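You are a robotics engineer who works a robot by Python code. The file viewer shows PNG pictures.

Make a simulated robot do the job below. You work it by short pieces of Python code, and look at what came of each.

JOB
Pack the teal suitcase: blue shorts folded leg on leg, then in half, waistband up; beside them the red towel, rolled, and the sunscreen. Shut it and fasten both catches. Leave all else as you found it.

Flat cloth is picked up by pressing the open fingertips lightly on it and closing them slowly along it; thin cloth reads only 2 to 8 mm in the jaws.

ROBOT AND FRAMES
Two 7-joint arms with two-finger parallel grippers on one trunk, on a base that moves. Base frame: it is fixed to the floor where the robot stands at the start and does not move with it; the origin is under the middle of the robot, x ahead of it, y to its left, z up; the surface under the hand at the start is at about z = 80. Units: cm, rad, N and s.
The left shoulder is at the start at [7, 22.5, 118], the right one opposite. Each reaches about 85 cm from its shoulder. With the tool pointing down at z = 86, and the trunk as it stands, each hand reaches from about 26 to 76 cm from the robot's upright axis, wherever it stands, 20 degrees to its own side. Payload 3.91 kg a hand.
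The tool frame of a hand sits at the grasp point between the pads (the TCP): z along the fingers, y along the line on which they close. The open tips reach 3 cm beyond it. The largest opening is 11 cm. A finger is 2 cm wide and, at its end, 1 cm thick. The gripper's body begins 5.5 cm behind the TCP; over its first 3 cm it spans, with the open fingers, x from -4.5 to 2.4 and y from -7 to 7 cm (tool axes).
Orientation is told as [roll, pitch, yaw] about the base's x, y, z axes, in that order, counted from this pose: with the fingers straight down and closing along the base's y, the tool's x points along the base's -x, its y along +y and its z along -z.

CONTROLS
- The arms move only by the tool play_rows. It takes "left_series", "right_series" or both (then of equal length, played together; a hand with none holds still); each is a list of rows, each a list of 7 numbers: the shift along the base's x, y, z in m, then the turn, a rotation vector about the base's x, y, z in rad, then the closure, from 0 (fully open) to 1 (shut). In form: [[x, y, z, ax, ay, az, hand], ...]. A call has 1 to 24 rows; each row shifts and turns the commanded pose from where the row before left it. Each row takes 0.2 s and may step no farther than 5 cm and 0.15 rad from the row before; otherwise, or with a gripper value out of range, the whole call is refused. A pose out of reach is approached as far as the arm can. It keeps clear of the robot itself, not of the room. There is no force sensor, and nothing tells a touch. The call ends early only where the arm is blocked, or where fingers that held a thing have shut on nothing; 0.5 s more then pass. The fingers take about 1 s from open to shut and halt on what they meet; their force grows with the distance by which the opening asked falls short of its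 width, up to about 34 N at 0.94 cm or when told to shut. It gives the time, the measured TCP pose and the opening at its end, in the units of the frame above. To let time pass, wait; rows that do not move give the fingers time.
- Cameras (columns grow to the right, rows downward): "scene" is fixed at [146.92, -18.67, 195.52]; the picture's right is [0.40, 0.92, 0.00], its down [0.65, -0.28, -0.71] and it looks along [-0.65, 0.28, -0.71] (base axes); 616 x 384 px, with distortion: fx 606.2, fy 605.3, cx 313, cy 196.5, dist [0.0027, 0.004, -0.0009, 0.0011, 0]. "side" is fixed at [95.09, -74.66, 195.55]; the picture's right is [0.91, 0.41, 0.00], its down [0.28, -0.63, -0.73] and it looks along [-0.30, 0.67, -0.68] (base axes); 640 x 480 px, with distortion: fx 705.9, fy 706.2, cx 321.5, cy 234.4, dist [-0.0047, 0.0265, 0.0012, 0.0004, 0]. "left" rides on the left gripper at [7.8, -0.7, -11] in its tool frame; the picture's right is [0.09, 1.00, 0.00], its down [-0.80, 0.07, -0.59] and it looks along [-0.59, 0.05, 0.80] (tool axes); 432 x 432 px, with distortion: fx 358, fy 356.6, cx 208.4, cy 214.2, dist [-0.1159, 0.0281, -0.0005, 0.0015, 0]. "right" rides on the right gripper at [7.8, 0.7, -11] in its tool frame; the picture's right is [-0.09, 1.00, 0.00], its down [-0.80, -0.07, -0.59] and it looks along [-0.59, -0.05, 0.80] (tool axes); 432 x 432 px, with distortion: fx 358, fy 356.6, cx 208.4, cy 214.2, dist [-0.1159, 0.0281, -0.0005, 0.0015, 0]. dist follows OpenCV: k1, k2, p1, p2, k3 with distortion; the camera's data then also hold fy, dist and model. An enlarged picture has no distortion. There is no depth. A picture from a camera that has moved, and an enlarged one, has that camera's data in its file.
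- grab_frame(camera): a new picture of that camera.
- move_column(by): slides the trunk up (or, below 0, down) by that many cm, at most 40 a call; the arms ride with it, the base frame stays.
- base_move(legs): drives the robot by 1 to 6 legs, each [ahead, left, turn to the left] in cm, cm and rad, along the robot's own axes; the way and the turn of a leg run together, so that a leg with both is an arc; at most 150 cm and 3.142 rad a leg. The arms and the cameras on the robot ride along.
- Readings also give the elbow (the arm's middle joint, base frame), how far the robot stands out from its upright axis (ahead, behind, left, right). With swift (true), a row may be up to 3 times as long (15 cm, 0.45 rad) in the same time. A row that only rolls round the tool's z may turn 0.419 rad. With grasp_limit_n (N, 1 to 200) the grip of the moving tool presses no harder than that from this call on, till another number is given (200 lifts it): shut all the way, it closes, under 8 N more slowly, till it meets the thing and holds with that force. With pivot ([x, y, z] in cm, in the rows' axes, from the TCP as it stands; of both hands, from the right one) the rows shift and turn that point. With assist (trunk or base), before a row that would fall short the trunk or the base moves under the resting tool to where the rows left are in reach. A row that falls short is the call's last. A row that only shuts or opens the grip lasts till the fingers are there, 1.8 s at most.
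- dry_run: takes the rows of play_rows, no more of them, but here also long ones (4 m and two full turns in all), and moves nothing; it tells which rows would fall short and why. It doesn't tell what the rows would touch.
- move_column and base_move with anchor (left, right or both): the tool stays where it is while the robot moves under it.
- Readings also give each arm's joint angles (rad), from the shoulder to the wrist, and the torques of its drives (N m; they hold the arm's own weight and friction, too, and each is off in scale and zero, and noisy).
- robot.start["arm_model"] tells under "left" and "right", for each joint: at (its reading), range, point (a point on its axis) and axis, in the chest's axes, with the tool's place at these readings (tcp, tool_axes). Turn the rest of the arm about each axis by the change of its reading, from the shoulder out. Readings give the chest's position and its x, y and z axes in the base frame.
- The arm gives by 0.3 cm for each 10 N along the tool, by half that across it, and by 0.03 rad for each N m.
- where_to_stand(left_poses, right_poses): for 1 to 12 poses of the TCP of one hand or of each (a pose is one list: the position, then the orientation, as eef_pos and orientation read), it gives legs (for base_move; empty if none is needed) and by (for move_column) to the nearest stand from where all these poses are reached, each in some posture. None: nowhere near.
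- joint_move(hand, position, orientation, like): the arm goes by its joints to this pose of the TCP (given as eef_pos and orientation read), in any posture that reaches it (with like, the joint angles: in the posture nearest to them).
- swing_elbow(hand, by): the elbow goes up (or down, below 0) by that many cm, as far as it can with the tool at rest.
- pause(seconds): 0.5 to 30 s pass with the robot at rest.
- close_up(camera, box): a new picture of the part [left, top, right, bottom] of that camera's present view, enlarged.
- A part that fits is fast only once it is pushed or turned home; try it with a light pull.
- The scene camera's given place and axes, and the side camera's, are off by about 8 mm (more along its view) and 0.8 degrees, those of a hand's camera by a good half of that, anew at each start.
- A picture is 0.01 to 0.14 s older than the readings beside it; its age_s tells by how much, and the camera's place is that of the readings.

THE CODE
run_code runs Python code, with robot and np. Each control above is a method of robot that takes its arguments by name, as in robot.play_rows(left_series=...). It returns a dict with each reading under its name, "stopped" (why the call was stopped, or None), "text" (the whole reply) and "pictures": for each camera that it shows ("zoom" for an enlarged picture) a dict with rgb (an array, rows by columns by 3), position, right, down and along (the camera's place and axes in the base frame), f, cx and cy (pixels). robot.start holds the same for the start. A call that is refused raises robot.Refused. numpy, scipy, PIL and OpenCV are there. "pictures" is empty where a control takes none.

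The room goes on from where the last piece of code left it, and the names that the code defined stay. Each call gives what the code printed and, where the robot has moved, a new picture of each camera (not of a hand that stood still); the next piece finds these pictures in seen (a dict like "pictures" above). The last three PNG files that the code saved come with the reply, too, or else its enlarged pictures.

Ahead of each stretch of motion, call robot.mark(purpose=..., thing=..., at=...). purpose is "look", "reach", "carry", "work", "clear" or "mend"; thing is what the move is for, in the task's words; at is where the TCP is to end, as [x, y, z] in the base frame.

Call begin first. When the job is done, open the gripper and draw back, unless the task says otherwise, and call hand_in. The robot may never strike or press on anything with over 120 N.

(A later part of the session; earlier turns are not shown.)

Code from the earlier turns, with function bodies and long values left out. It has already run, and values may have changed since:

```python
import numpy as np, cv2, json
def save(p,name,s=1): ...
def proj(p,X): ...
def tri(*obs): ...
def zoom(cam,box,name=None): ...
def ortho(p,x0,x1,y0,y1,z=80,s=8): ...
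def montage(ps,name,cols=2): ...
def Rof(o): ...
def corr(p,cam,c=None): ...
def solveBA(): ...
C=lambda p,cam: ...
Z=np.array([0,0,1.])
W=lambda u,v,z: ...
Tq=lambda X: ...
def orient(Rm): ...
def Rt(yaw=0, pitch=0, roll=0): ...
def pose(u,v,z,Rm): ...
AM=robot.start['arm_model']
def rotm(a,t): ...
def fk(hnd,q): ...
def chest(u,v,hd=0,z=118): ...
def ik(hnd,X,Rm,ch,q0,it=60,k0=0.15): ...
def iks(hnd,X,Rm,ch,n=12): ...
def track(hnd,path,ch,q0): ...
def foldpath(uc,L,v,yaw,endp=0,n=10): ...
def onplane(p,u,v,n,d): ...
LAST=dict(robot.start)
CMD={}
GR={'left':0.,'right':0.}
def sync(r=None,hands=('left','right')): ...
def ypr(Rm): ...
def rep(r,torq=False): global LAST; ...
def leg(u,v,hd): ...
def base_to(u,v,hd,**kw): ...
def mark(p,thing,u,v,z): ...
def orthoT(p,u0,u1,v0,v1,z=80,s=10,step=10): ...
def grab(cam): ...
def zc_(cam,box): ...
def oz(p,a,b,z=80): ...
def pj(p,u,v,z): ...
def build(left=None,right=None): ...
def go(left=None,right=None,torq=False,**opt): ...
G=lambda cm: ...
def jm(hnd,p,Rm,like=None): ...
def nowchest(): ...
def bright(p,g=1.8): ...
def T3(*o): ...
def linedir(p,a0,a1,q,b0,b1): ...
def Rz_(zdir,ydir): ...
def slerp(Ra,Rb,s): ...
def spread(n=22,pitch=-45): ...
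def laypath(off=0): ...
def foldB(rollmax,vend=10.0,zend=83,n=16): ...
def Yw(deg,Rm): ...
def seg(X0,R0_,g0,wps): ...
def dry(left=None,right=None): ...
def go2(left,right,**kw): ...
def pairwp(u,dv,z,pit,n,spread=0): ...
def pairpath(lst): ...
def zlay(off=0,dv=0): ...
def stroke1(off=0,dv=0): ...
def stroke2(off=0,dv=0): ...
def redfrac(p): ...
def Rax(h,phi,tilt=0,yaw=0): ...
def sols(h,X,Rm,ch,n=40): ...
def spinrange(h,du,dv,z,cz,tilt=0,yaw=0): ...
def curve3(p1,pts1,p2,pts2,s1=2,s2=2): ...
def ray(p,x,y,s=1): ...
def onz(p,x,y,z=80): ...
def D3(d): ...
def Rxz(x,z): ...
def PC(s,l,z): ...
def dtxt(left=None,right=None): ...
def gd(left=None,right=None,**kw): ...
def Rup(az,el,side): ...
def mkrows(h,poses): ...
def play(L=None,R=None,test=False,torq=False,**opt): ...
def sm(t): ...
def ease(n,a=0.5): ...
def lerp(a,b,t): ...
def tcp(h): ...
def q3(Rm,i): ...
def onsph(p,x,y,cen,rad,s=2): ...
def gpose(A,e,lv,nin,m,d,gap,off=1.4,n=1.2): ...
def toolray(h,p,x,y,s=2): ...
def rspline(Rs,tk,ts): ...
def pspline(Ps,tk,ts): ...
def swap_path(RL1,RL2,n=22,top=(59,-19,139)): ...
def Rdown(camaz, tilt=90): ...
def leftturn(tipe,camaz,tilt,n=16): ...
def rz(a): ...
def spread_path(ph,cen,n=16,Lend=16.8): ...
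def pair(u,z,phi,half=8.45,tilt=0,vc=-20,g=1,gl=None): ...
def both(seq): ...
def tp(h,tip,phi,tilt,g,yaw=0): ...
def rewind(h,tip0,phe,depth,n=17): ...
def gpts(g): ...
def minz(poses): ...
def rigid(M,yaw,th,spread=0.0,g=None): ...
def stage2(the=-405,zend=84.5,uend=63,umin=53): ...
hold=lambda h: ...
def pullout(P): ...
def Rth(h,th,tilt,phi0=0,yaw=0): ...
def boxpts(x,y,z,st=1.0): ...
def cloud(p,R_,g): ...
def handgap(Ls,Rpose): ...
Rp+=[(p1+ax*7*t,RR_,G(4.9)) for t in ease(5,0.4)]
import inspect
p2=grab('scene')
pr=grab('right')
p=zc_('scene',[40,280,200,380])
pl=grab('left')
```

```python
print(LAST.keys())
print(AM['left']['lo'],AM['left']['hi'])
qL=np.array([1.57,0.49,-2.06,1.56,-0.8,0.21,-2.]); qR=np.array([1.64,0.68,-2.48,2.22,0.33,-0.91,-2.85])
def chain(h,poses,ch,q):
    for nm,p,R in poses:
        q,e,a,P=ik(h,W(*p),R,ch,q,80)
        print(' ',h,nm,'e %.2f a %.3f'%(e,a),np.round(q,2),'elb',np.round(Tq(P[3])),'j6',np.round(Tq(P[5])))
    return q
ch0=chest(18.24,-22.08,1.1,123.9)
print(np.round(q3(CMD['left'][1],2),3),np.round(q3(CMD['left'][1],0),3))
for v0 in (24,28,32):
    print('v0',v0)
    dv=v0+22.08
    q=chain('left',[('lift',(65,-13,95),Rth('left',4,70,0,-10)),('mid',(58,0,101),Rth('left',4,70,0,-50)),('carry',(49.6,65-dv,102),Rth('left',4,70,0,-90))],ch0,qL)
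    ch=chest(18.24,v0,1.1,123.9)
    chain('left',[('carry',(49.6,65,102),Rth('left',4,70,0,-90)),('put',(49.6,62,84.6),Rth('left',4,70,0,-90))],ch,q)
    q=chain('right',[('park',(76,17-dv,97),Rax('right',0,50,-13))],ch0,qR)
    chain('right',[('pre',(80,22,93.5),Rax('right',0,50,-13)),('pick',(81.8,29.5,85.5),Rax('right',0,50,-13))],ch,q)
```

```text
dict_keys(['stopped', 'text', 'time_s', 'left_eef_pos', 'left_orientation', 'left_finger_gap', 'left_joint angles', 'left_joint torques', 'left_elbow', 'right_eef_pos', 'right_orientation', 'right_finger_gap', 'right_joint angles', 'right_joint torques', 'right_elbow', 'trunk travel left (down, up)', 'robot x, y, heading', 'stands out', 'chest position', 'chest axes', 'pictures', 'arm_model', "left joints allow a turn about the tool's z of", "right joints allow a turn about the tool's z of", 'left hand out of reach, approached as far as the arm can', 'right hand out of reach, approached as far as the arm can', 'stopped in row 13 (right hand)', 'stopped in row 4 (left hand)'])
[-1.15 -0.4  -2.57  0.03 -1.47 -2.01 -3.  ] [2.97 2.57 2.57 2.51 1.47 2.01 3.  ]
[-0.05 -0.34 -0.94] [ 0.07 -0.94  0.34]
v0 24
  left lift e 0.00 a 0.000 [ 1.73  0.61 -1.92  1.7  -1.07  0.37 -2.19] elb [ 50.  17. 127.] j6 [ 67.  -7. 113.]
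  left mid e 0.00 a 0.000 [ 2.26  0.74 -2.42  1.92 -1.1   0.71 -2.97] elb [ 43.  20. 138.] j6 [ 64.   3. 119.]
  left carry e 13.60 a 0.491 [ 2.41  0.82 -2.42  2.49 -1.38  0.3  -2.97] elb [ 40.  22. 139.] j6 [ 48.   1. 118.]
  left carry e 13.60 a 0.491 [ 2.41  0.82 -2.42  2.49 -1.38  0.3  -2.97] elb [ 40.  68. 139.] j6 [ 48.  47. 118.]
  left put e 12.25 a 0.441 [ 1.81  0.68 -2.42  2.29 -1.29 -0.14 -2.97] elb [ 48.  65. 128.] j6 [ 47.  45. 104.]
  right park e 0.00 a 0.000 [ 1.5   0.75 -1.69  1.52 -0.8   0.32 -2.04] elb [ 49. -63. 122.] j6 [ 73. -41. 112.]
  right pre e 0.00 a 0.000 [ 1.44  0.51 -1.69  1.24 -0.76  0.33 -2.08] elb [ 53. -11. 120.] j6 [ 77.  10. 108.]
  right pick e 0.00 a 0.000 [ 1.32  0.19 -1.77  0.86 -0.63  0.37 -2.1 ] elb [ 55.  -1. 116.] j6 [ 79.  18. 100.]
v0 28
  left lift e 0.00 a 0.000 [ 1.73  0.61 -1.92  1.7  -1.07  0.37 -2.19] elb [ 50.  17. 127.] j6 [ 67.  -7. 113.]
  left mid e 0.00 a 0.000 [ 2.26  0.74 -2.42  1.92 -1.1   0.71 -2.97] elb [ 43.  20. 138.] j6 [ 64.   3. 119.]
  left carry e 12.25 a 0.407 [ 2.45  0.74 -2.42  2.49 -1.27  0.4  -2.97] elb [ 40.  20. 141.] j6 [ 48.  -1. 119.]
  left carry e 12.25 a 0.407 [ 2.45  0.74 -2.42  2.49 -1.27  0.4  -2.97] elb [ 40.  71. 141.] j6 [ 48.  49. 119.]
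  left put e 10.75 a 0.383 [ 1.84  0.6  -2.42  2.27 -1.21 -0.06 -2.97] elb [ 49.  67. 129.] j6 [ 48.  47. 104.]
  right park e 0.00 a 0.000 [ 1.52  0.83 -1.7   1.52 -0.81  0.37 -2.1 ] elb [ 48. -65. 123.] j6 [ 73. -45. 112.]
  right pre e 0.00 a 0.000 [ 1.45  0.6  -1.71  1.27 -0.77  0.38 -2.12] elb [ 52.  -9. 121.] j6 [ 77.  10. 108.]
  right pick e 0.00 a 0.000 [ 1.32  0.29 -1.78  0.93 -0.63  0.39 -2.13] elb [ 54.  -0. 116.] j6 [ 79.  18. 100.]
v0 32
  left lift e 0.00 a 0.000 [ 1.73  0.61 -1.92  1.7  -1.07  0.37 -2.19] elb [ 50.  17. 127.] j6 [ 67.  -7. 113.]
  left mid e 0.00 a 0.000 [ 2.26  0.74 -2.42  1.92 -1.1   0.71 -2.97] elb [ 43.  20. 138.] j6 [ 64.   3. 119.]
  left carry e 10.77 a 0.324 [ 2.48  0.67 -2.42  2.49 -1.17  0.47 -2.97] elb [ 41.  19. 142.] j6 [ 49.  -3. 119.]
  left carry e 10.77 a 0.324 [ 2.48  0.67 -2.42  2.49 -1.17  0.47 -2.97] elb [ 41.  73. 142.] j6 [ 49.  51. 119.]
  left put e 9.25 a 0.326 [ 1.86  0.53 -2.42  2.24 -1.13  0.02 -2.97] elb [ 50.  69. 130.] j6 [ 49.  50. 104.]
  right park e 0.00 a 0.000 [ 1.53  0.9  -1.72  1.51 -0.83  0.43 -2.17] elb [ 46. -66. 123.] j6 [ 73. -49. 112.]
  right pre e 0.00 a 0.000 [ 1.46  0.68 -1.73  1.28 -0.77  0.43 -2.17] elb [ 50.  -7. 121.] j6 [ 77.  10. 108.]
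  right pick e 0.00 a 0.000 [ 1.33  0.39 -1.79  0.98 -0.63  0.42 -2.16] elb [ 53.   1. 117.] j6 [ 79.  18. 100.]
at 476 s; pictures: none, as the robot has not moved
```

```python
print(LAST['stands out'])
def rel(p,R,frm,to):
    # pose given at stand frm -> same pose relative to the body at stand to
    a=np.radians(to[2]-frm[2]); c,s=np.cos(a),np.sin(a)
    d=np.array(p[:2])-frm[:2]
    return (to[0]+c*d[0]-s*d[1],to[1]+s*d[0]+c*d[1],p[2]), rotm(Z,a)@R
now=np.array([18.24,-22.08,1.1])
RLc=Rth('left',4,70,0,90)
print(np.round(q3(RLc,2),3),np.round(q3(RLc,0),3),np.round(q3(RLc,1),3))
for S in ([12,32,20],[10,34,22],[10,36,25],[8,38,25]):
    S=np.array(S,float);print(S)
    ch=chest(*S,123.9)
    pc,Rc=rel((46,59,101),RLc,S,now)
    print('  carry now',np.round(pc,1))
    q=chain('left',[('lift',(65,-13,95),Rth('left',4,70,0,15)),('carry',pc,Rc)],ch0,qL)
    chain('left',[('put',(46,62,84.6),RLc)],ch,q)
    pp,Rpp=rel((76,15,98),Rax('right',0,50,-13),S,now)
    print('  park now',np.round(pp,1))
    q=chain('right',[('park',pp,Rpp)],ch0,qR)
    chain('right',[('pick',(81.8,29.5,85.5),Rax('right',0,50,-13)),('via',(58,22,101),Rax('right',0,50,-13)),('via2',(52,50,100),Rax('right',0,50,-5)),('put',(50,70,86.5),Rax('right',0,50,0))],ch,q)
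p=zc_('scene',[40,120,200,220]); save(bright(p,2),'a.png',2)
p=zc_('side',[0,300,200,450]); save(bright(p,2),'b.png',2)
```

```text
[55.0, 26.0, 43.0, 48.0]
[ 0.34 -0.07 -0.94] [0.94 0.02 0.34] [-0.   -1.    0.07]
[12. 32. 20.]
  carry now [ 59.2  -7.5 101. ]
  left lift e 0.00 a 0.000 [ 1.62  0.72 -1.77  1.82 -1.07  0.14 -1.77] elb [ 48.  20. 125.] j6 [ 65.  -6. 113.]
  left carry e 0.00 a 0.000 [ 1.86  0.94 -1.81  2.3  -1.21 -0.13 -0.56] elb [ 43.  24. 129.] j6 [ 53.  -4. 119.]
  left put e 0.00 a 0.000 [ 1.05  1.02 -1.5   2.05 -0.97 -0.53 -1.11] elb [ 17.  84. 115.] j6 [ 40.  63. 102.]
  park now [ 73.3 -58.9  98. ]
  right park e 0.00 a 0.000 [ 1.47  1.34 -1.61  1.49 -0.93  0.49 -2.29] elb [ 35. -73. 123.] j6 [ 67. -69. 113.]
  right pick e 0.00 a 0.000 [ 1.28  0.8  -1.71  1.05 -0.62  0.44 -2.17] elb [ 53.   2. 117.] j6 [ 79.  18. 100.]
  right via e 26.92 a 0.264 [ 0.45  0.91  0.1   1.05 -1.45 -0.   -2.83] elb [ 44.  -6. 109.] j6 [ 74.  -5. 107.]
  right via2 e 0.00 a 0.000 [ 1.25  0.69 -1.35  2.07 -0.99 -0.31 -1.52] elb [ 54.   5. 117.] j6 [ 51.  38. 115.]
  right put e 0.00 a 0.000 [ 1.13 -0.   -1.57  1.21 -0.67 -0.29 -1.87] elb [ 51.  25. 111.] j6 [ 50.  58. 101.]
[10. 34. 22.]
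  carry now [ 60.8 -11.6 101. ]
  left lift e 0.00 a 0.000 [ 1.62  0.72 -1.77  1.82 -1.07  0.14 -1.77] elb [ 48.  20. 125.] j6 [ 65.  -6. 113.]
  left carry e 0.00 a 0.000 [ 1.87  0.77 -1.83  2.21 -1.17 -0.12 -0.52] elb [ 46.  21. 130.] j6 [ 55.  -8. 119.]
  left put e 0.00 a 0.000 [ 1.12  0.87 -1.56  1.97 -1.   -0.53 -1.05] elb [ 17.  85. 115.] j6 [ 39.  63. 102.]
  park now [ 73.1 -63.4  98. ]
  right park e 0.00 a 0.000 [ 1.5   1.35 -1.65  1.38 -0.96  0.55 -2.36] elb [ 35. -73. 123.] j6 [ 66. -74. 113.]
  right pick e 0.00 a 0.000 [ 1.29  0.83 -1.75  0.97 -0.61  0.52 -2.19] elb [ 52.   4. 118.] j6 [ 79.  18. 100.]
  right via e 26.28 a 0.264 [ 0.57  1.05 -0.06  0.97 -1.45  0.1  -2.76] elb [ 44.  -5. 112.] j6 [ 74.  -5. 111.]
  right via2 e 0.00 a 0.000 [ 1.17  0.8  -1.24  2.09 -1.02 -0.27 -1.59] elb [ 52.   5. 116.] j6 [ 51.  38. 115.]
  right put e 0.00 a 0.000 [ 1.13  0.12 -1.55  1.29 -0.68 -0.28 -1.88] elb [ 51.  25. 111.] j6 [ 50.  58. 101.]
[10. 36. 25.]
  carry now [ 60.5 -15.6 101. ]
  left lift e 0.00 a 0.000 [ 1.62  0.72 -1.77  1.82 -1.07  0.14 -1.77] elb [ 48.  20. 125.] j6 [ 65.  -6. 113.]
  left carry e 0.00 a 0.000 [ 1.89  0.63 -1.84  2.17 -1.15 -0.11 -0.47] elb [ 49.  17. 131.] j6 [ 55. -12. 119.]
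  left put e 0.00 a 0.000 [ 1.16  0.75 -1.6   1.93 -1.02 -0.54 -1.  ] elb [ 18.  86. 115.] j6 [ 39.  63. 102.]
  park now [ 70.1 -68.   98. ]
  right park e 0.00 a 0.000 [ 1.43  1.46 -1.58  1.38 -1.    0.58 -2.42] elb [ 32. -74. 123.] j6 [ 63. -78. 113.]
  right pick e 0.00 a 0.000 [ 1.27  0.96 -1.72  1.04 -0.61  0.52 -2.22] elb [ 52.   5. 118.] j6 [ 79.  18. 100.]
  right via e 25.38 a 0.272 [ 0.43  1.06  0.14  1.04 -1.45  0.11 -2.94] elb [ 44.  -2. 112.] j6 [ 75.  -2. 112.]
  right via2 e 18.96 a 0.208 [ 0.92  0.29 -0.47  1.04 -1.45 -0.41 -2.31] elb [ 51.  22. 108.] j6 [ 71.  45. 110.]
  right put e 0.00 a 0.000 [ 1.02  0.25 -1.41  1.43 -0.73 -0.38 -1.95] elb [ 51.  24. 109.] j6 [ 50.  58. 101.]
[ 8. 38. 25.]
  carry now [ 61.5 -18.3 101. ]
  left lift e 0.00 a 0.000 [ 1.62  0.72 -1.77  1.82 -1.07  0.14 -1.77] elb [ 48.  20. 125.] j6 [ 65.  -6. 113.]
  left carry e 0.00 a 0.000 [ 1.89  0.52 -1.84  2.09 -1.13 -0.09 -0.43] elb [ 50.  15. 132.] j6 [ 56. -15. 119.]
  left put e 0.00 a 0.000 [ 1.2   0.64 -1.63  1.87 -1.04 -0.54 -0.95] elb [ 19.  86. 115.] j6 [ 39.  63. 102.]
  park now [ 71.1 -70.7  98. ]
  right park e 0.00 a 0.000 [ 1.55  1.4  -1.71  1.22 -1.03  0.65 -2.5 ] elb [ 33. -73. 124.] j6 [ 64. -80. 113.]
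  right pick e 0.00 a 0.000 [ 1.3   0.91 -1.8   0.9  -0.59  0.63 -2.23] elb [ 51.   8. 118.] j6 [ 79.  18. 100.]
  right via e 24.25 a 0.205 [ 0.85  1.2  -0.43  0.9  -1.45  0.34 -2.85] elb [ 45.  -0. 118.] j6 [ 75.  -0. 116.]
  right via2 e 19.93 a 0.202 [ 0.99  0.35 -0.51  0.9  -1.45 -0.3  -2.43] elb [ 50.  23. 110.] j6 [ 73.  43. 109.]
  right put e 0.00 a 0.000 [ 1.02  0.32 -1.4   1.45 -0.73 -0.34 -1.97] elb [ 50.  24. 109.] j6 [ 50.  58. 101.]
at 476 s; pictures: a.png, b.png
```

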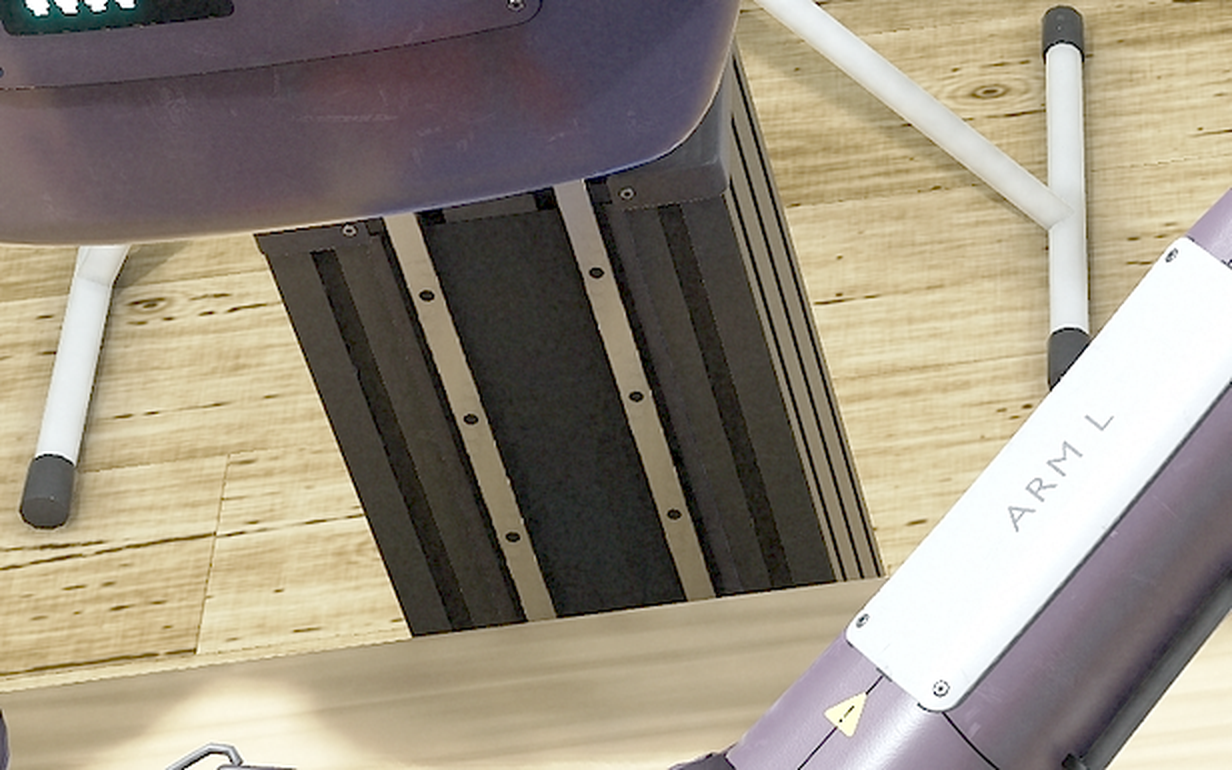

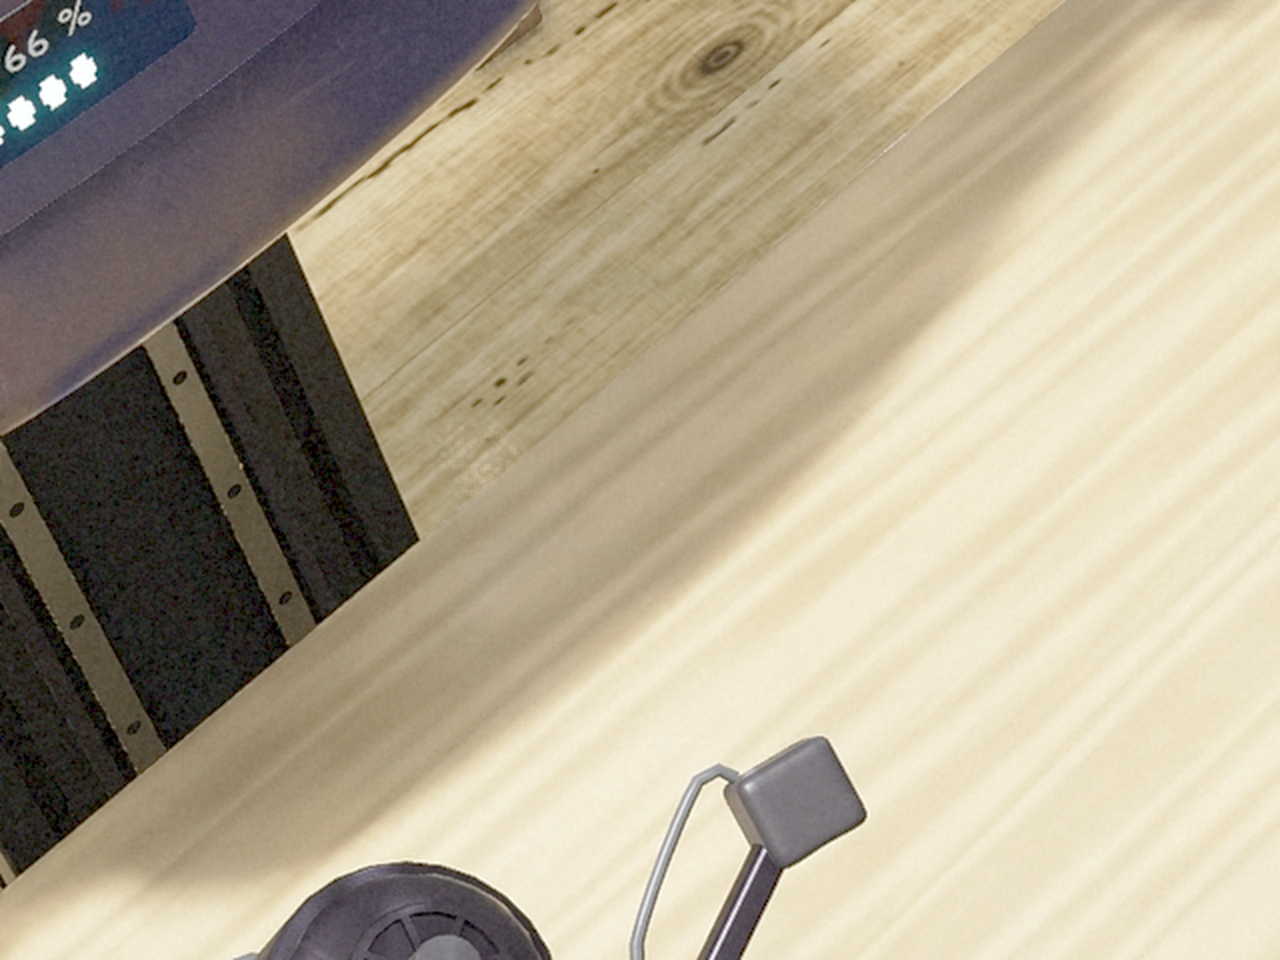

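```python
S1=np.array([10,34,22.])
n=12; ts=np.arange(1,n+1)/n
pR0=Tq(CMD['right'][0]); RR0=CMD['right'][1]
RRp=Rax('right',0,50,-30)
Pr=pspline([pR0,(59.5,-31,95),(60,-46,100)],[0,0.35,1],ease(n,0.5))
Rr=rspline([RR0,RRp],[0,1],ease(n,0.5))
Rrows=[(Pr[i],Rr[i],G(4.9)+(G(7.5)-G(4.9))*ts[i]) for i in range(n)]
pL0=Tq(CMD['left'][0]); RL0=CMD['left'][1]
s=np.r_[0,0,0,ease(9,0.8)]
Lrows=[(pL0+np.array([-2.5,1.5,10.5])*np.array([x**2,x**2,x]),RL0,GR['left']) for x in s]
print([round(handgap([Lrows[i]],Rrows[i]),1) if False else 0 for i in range(1)])
play(Lrows,Rrows,test=True)
```

```text
[0]
left 12 rows; max step 1.7 cm 0.000 rad
right 12 rows; max step 2.4 cm 0.111 rad
every row is in reach
at 476 s; pictures: scene, side
```

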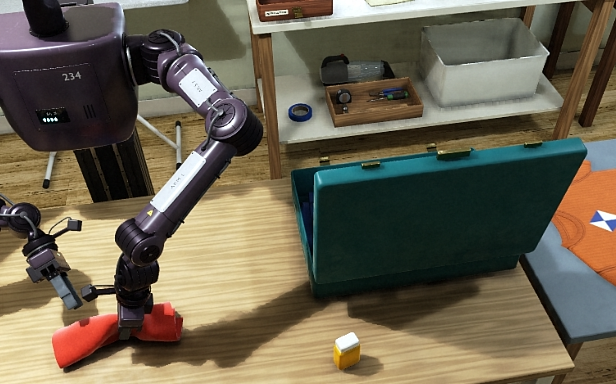

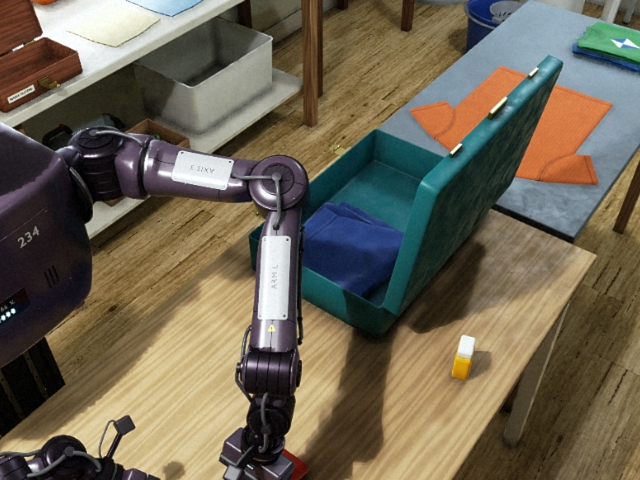

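```python
gaps=[handgap([Lrows[i]],Rrows[i])[0] for i in range(n)]
print(gaps)
assert min(gaps)>1.5
mark('carry','red towel',*Lrows[-1][0])
r=play(Lrows,Rrows)
p=zc_('scene',[20,220,240,380]); save(bright(p,1.2),'a.png',2)
```

```text
[np.float64(4.2), np.float64(4.5), np.float64(5.1), np.float64(6.5), np.float64(8.5), np.float64(10.9), np.float64(13.5), np.float64(16.3), np.float64(18.4), np.float64(20.3), np.float64(21.9), np.float64(23.1)]
left 12 rows; max step 1.7 cm 0.000 rad
right 12 rows; max step 2.4 cm 0.111 rad
L uvz [ 64.05 -14.23  94.83] ypr [ 94.2   2.8 -20. ] gap 2.23 err [-0.07  0.03  0.02] q [ 1.79  0.65 -1.98  1.82 -0.95  0.28 -1.89] elb [ 49.  17. 128.]
R uvz [ 59.92 -45.99  99.98] ypr [-113.7  -18.9   36.2] gap 7.47 err [-0.08  0.01 -0.02] q [ 1.87  1.64 -1.98  2.25 -0.85  0.2  -1.96] elb [ 26. -75. 123.]
t 479.3 base [ 18.24 -22.08] 1.1 chest z 123.68
at 479 s; pictures: scene, right, left, side, a.png
```

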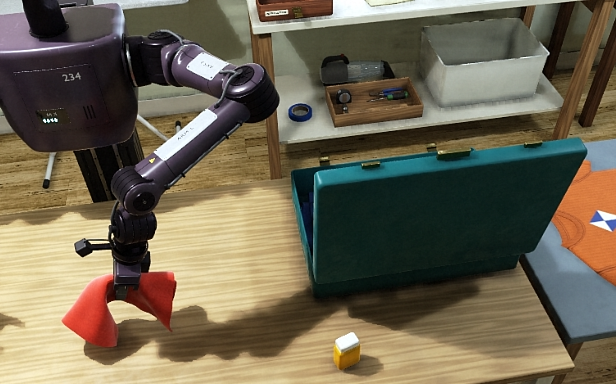

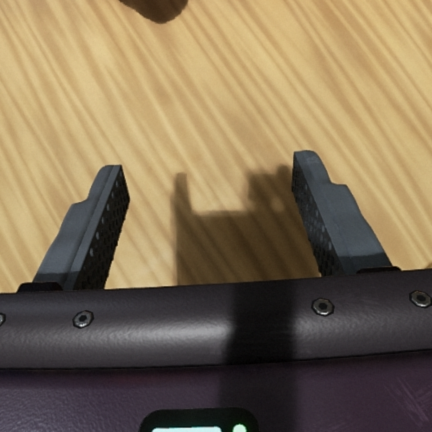

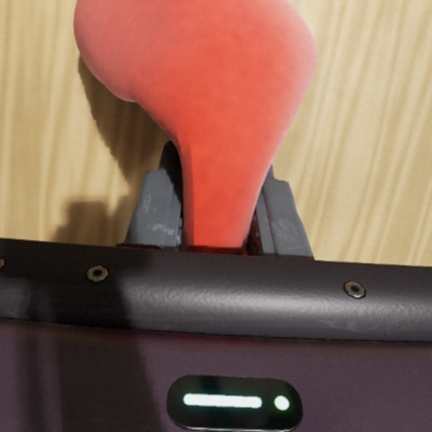

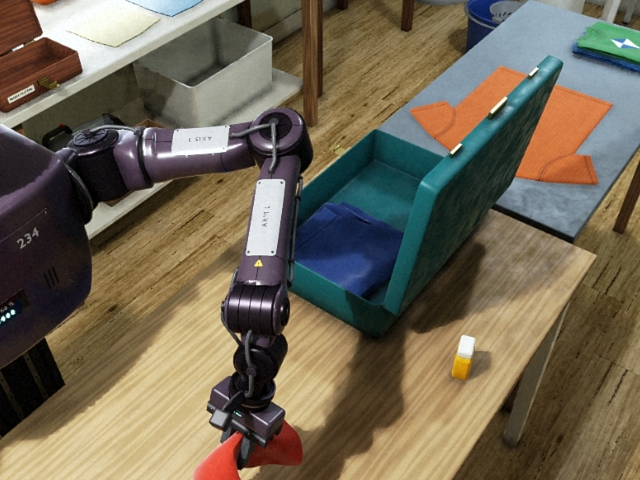

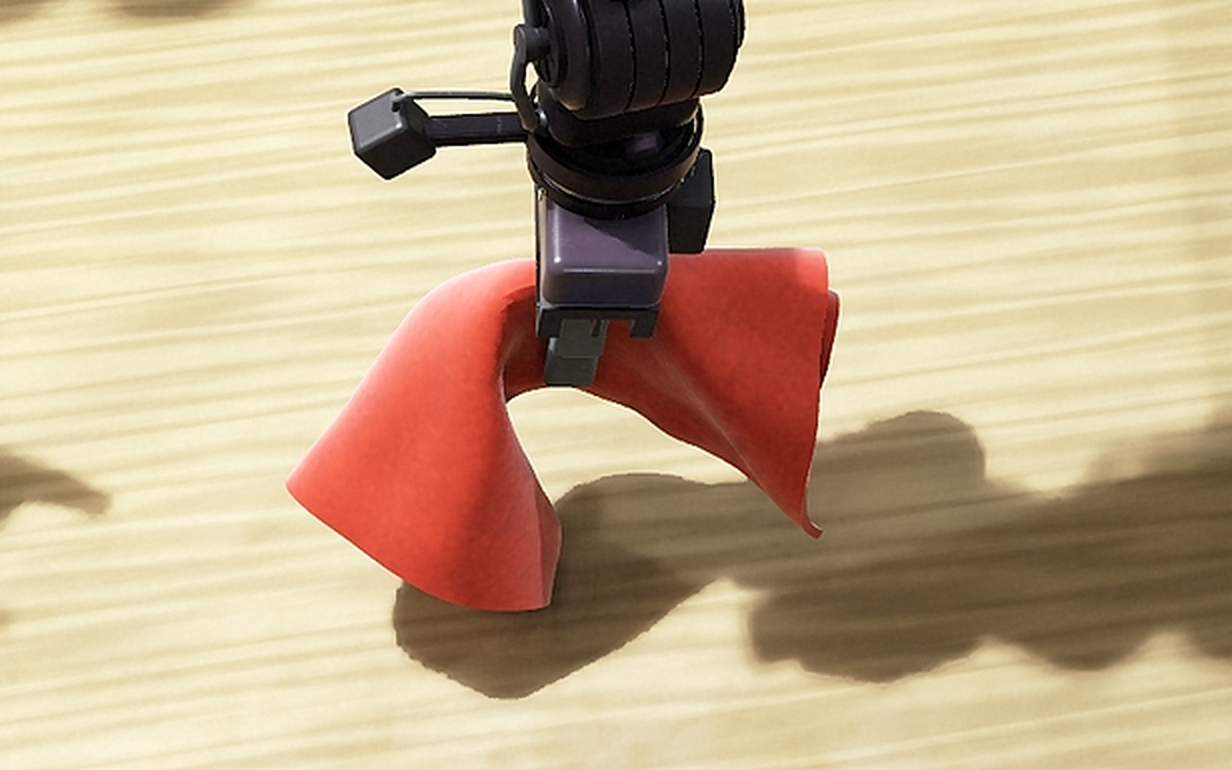

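```python
ps=zc_('side',[170,360,330,480]); save(bright(ps,1.4),'a.png',2)
pc=zc_('scene',[50,250,200,360]); save(bright(pc,1.4),'b.png',2)
print(ps['rgb'].shape,pc['rgb'].shape)
```

```text
(480, 640, 3) (385, 616, 3)
at 480 s; pictures: a.png, b.png
```

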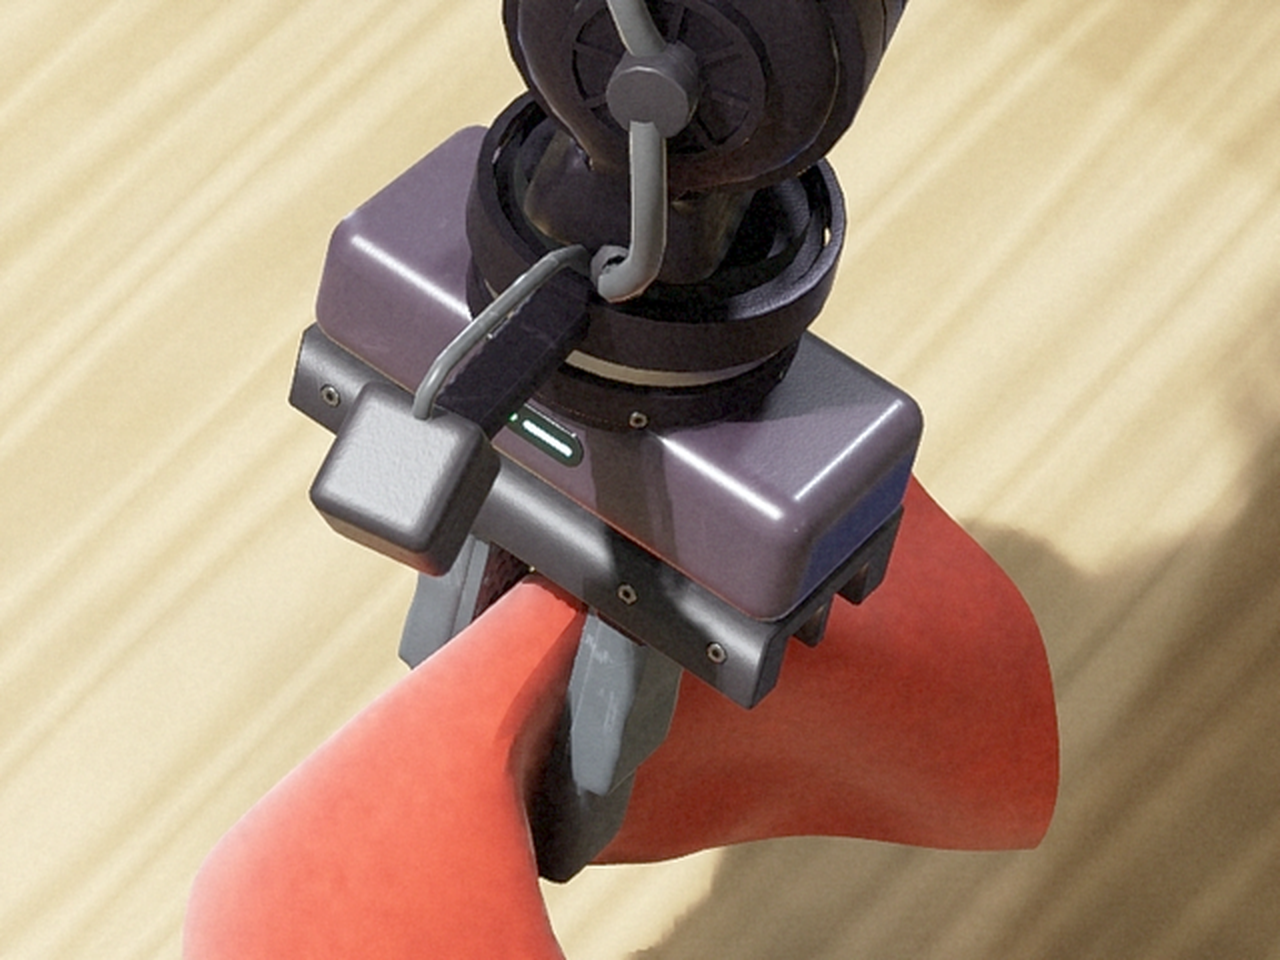

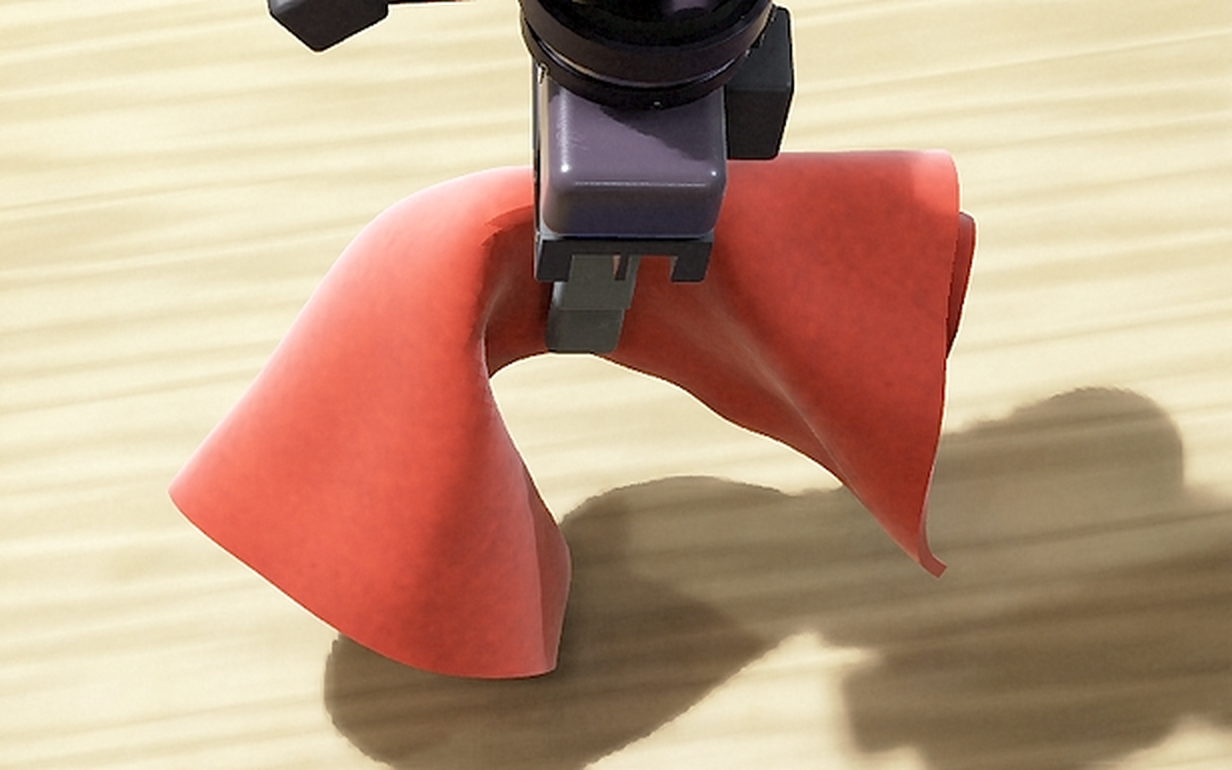

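```python
print('tail corner',T3((ps,1040,848,2),(pc,943,572,2)))
for (x,y) in [(170,492),(500,678),(555,668),(570,570),(955,160)]:
    print((x,y),[np.round(oz(pc,x/2,y/2,z),1) for z in (80.5,83,86,90)])
# carry pose
def bodyp(S,x,y,z):
    a=np.radians(S[2]); return np.array([S[0]+x*np.cos(a)-y*np.sin(a),S[1]+x*np.sin(a)+y*np.cos(a),z])
pcarry=bodyp(now,38,12,108); print(pcarry, bodyp(S1,38,12,108))
n=10
pL0=Tq(CMD['left'][0])
for yaw in (3,20,40):
    Pl=pspline([pL0,(pL0+pcarry)/2+np.array([0.5,0,1.5]),pcarry],[0,.5,1],ease(n,.6)); Rl=rspline([RL0,Rth('left',4,70,0,yaw)],[0,1],ease(n,.6))
    play([(Pl[i],Rl[i],GR['left']) for i in range(n)],None,test=True)
    q=chain('left',[(str(i),Pl[i],Rl[i]) for i in (4,9)],ch0,[1.79,.65,-1.98,1.82,-.95,.28,-1.89])
```

```text
tail corner (array([70.  , -5.91, 83.13]), [0.13, 0.13])
(170, 492) [array([ 60.4, -31.1,  80.5]), array([ 62.3, -30.1,  83. ]), array([ 64.5, -29. ,  86. ]), array([ 67.5, -27.4,  90. ])]
(500, 678) [array([ 69.4, -20. ,  80.5]), array([ 71.1, -19.3,  83. ]), array([ 73.1, -18.4,  86. ]), array([ 75.8, -17.3,  90. ])]
(555, 668) [array([ 69.4, -18.4,  80.5]), array([ 71.1, -17.7,  83. ]), array([ 73.1, -16.8,  86. ]), array([ 75.8, -15.7,  90. ])]
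(570, 570) [array([ 65.8, -18.1,  80.5]), array([ 67.6, -17.4,  83. ]), array([ 69.7, -16.6,  86. ]), array([ 72.5, -15.5,  90. ])]
(955, 160) [array([51.3, -5.8, 80.5]), array([53.4, -5.3, 83. ]), array([55.9, -4.8, 86. ]), array([59.2, -4.2, 90. ])]
[ 56.    -9.35 108.  ] [ 40.74  59.36 108.  ]
left 10 rows; max step 2.2 cm 0.000 rad
every row is in reach
  left 4 e 0.00 a 0.000 [ 1.89  0.8  -1.83  2.   -1.13  0.36 -1.82] elb [ 46.  21. 130.] j6 [ 61.  -5. 121.]
  left 9 e 0.00 a 0.000 [ 2.06  0.95 -1.8   2.19 -1.2   0.48 -1.75] elb [ 41.  24. 132.] j6 [ 57.  -3. 126.]
left 10 rows; max step 2.2 cm 0.038 rad
every row is in reach
  left 4 e 0.00 a 0.000 [ 1.87  0.83 -1.8   2.04 -1.13  0.3  -1.67] elb [ 45.  22. 130.] j6 [ 60.  -5. 121.]
  left 9 e 0.00 a 0.000 [ 2.03  1.   -1.75  2.27 -1.2   0.37 -1.42] elb [ 41.  25. 132.] j6 [ 55.  -3. 126.]
left 10 rows; max step 2.2 cm 0.083 rad
every row is in reach
  left 4 e 0.00 a 0.000 [ 1.85  0.85 -1.77  2.09 -1.13  0.22 -1.48] elb [ 45.  22. 129.] j6 [ 59.  -5. 121.]
  left 9 e 0.00 a 0.000 [ 2.04  1.   -1.73  2.34 -1.21  0.25 -1.02] elb [ 40.  25. 132.] j6 [ 53.  -4. 126.]
at 480 s; pictures: scene, side
```

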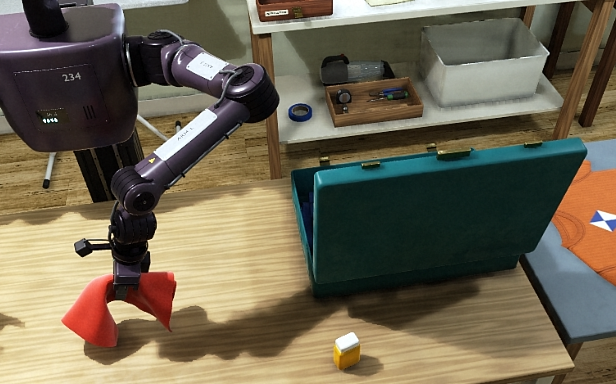

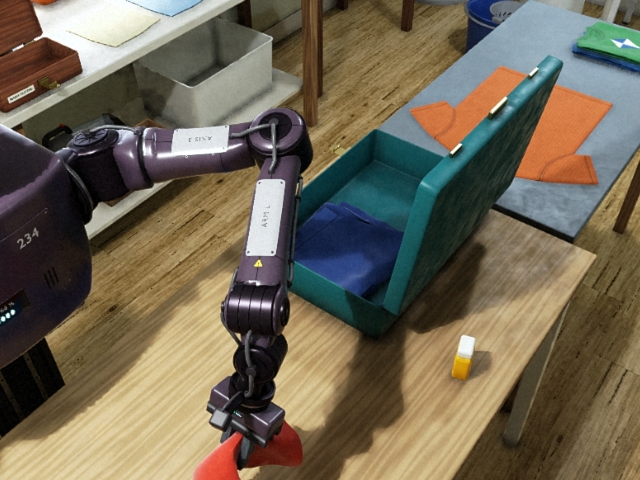

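```python
pcarry=bodyp(now,39,10,109.5)
n=11
Pl=pspline([pL0,(pL0+pcarry)/2+np.array([0.8,-0.5,1.5]),pcarry],[0,.5,1],ease(n,.8)); Rl=rspline([RL0,Rth('left',4,70,0,30)],[0,1],ease(n,.8))
mark('carry','red towel',*pcarry)
r=play([(Pl[i],Rl[i],GR['left']) for i in range(n)],None)
ps=zc_('side',[120,250,340,415]); save(bright(ps,1.3),'a.png',2)
pc=zc_('scene',[50,170,250,295]); save(bright(pc,1.3),'b.png',2)
```

```text
left 11 rows; max step 2.1 cm 0.060 rad
L uvz [ 56.98 -11.26 109.51] ypr [119.6  -6.6 -19.2] gap 2.2 err [-0.06  0.07  0.01] q [ 2.09  0.94 -1.73  2.26 -1.2   0.35 -1.19] elb [ 41.  24. 133.]
R uvz [ 59.94 -45.96  99.98] ypr [-113.7  -18.9   36.2] gap 7.47 err [-0.06  0.04 -0.02] q [ 1.87  1.64 -1.98  2.25 -0.85  0.2  -1.96] elb [ 26. -75. 123.]
t 483.1 base [ 18.24 -22.08] 1.1 chest z 123.63
at 484 s; pictures: scene, left, side, a.png, b.png
```

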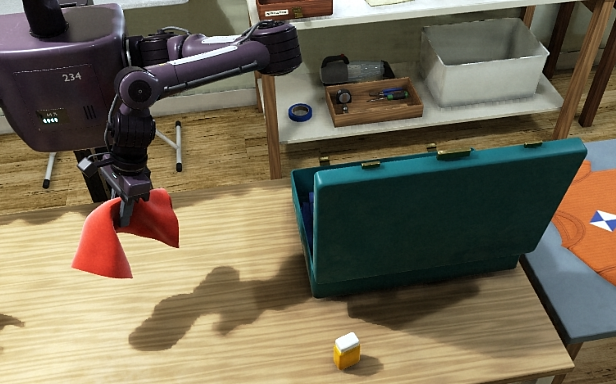

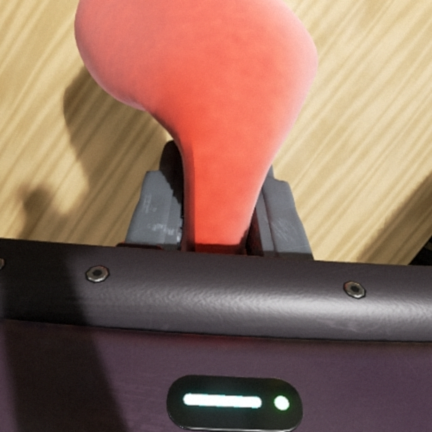

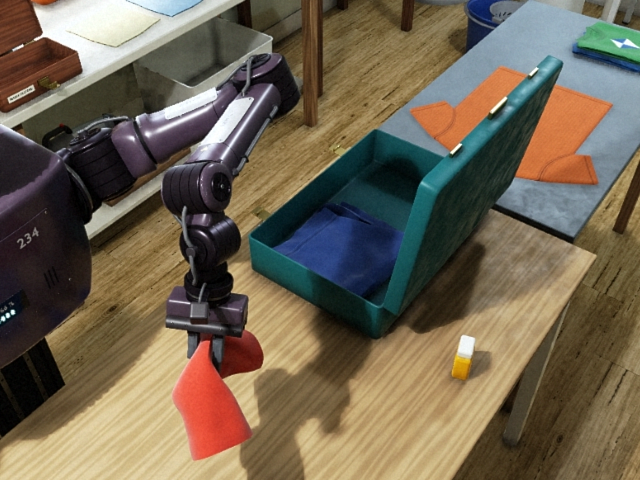

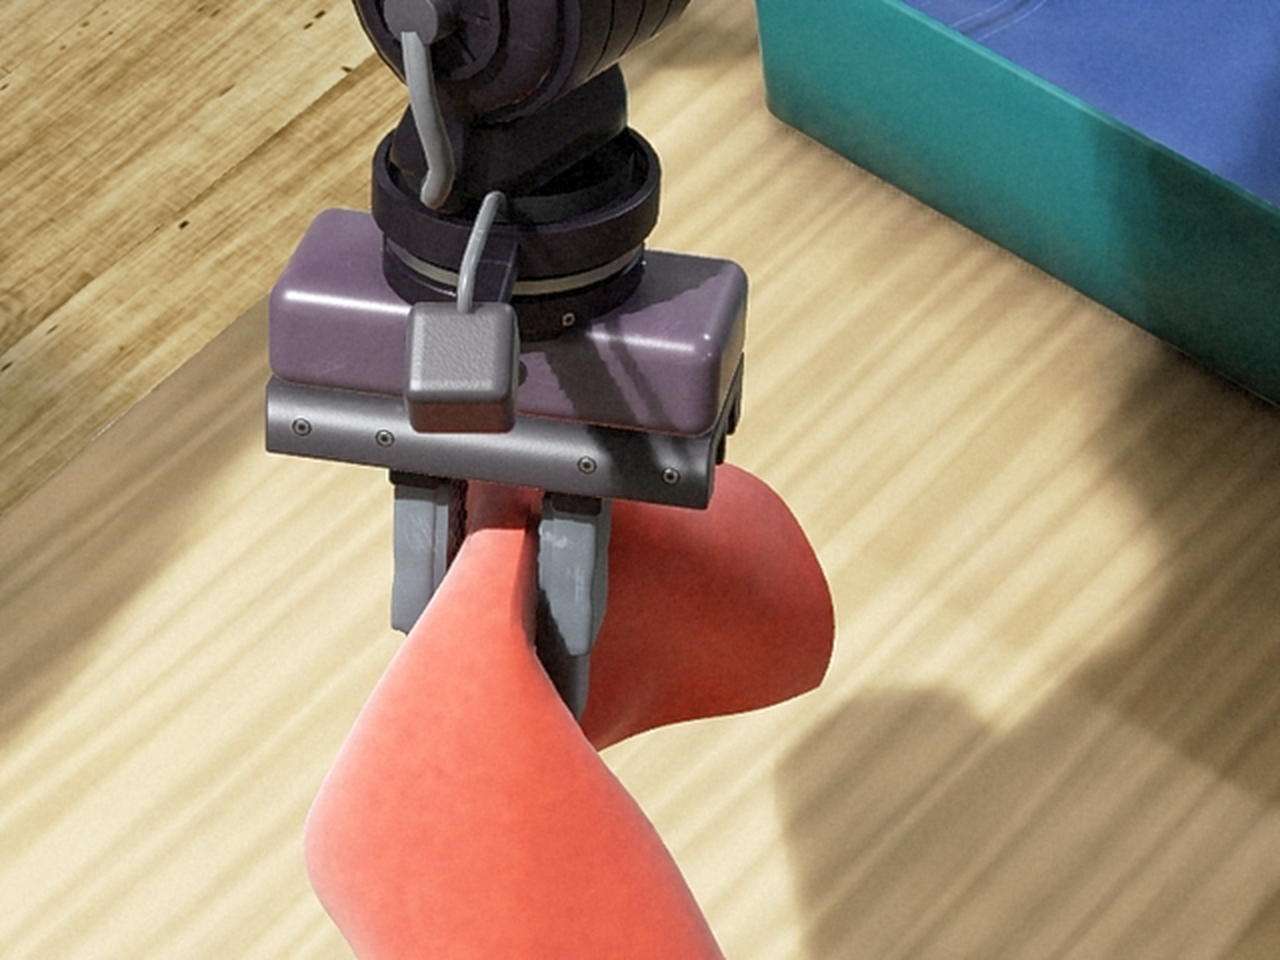

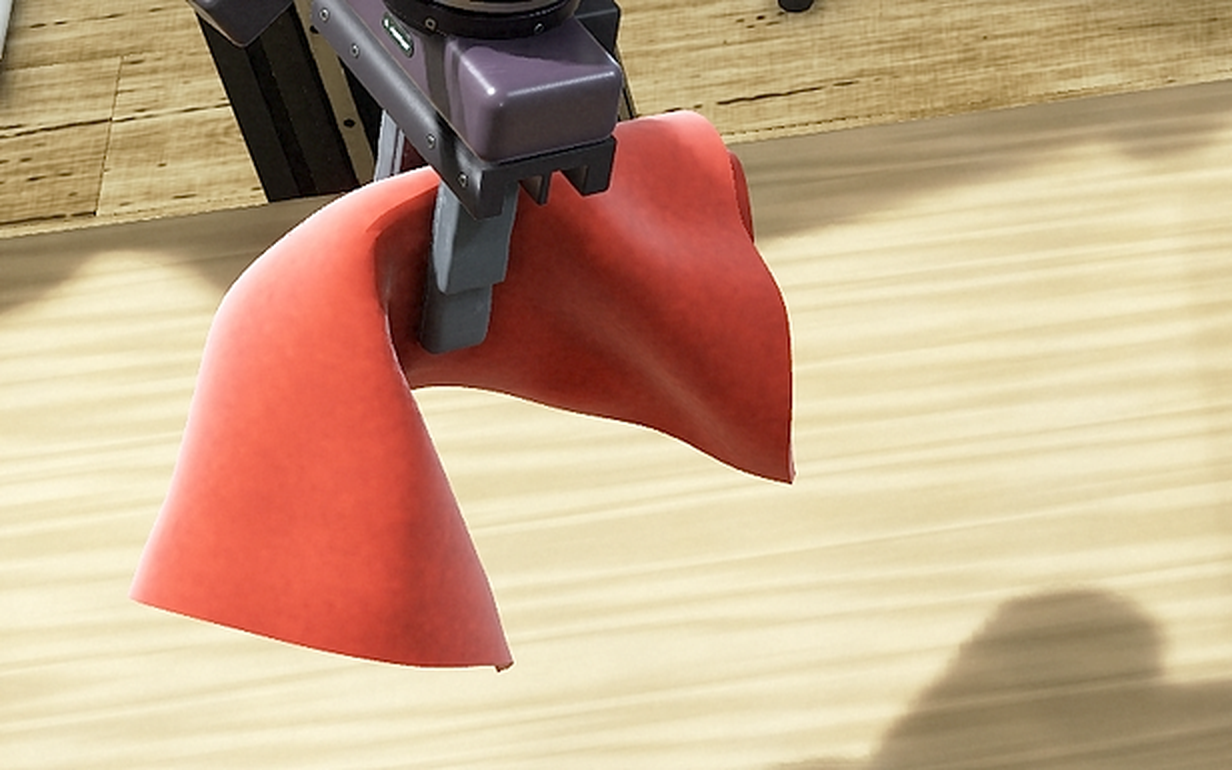

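```python
ps2=zc_('side',[140,340,310,468]); save(bright(ps2,1.3),'a.png',2)
sF=seen['side']
def loc(P,yaw=30):
    d=np.array(P)-tcp('left'); a=np.radians(90-yaw); c,s=np.cos(a),np.sin(a)
    return np.round([c*d[0]-s*d[1],s*d[0]+c*d[1],d[2]],1)   # in the case's axes once yawed to 90
for nm,a,b in [('far tail',(sF,251,434,1),(pc,512,664,2)),('far top',(sF,194,459,1),(pc,132,597,2)),('near tail',(ps,822,686,2),(pc,792,483,2))]:
    P,res=T3(a,b); print(nm,P,res,loc(P))
```

```text
far tail [ 65.09 -11.17  97.36] [0.0, 0.0] [  4.    7.1 -12.1]
far top [ 64.26 -21.76 103.12] [0.52, 0.52] [12.7  1.1 -6.4]
near tail [59.01 -1.77 97.57] [0.01, 0.01] [ -7.2   6.5 -11.9]
at 485 s; pictures: a.png
```

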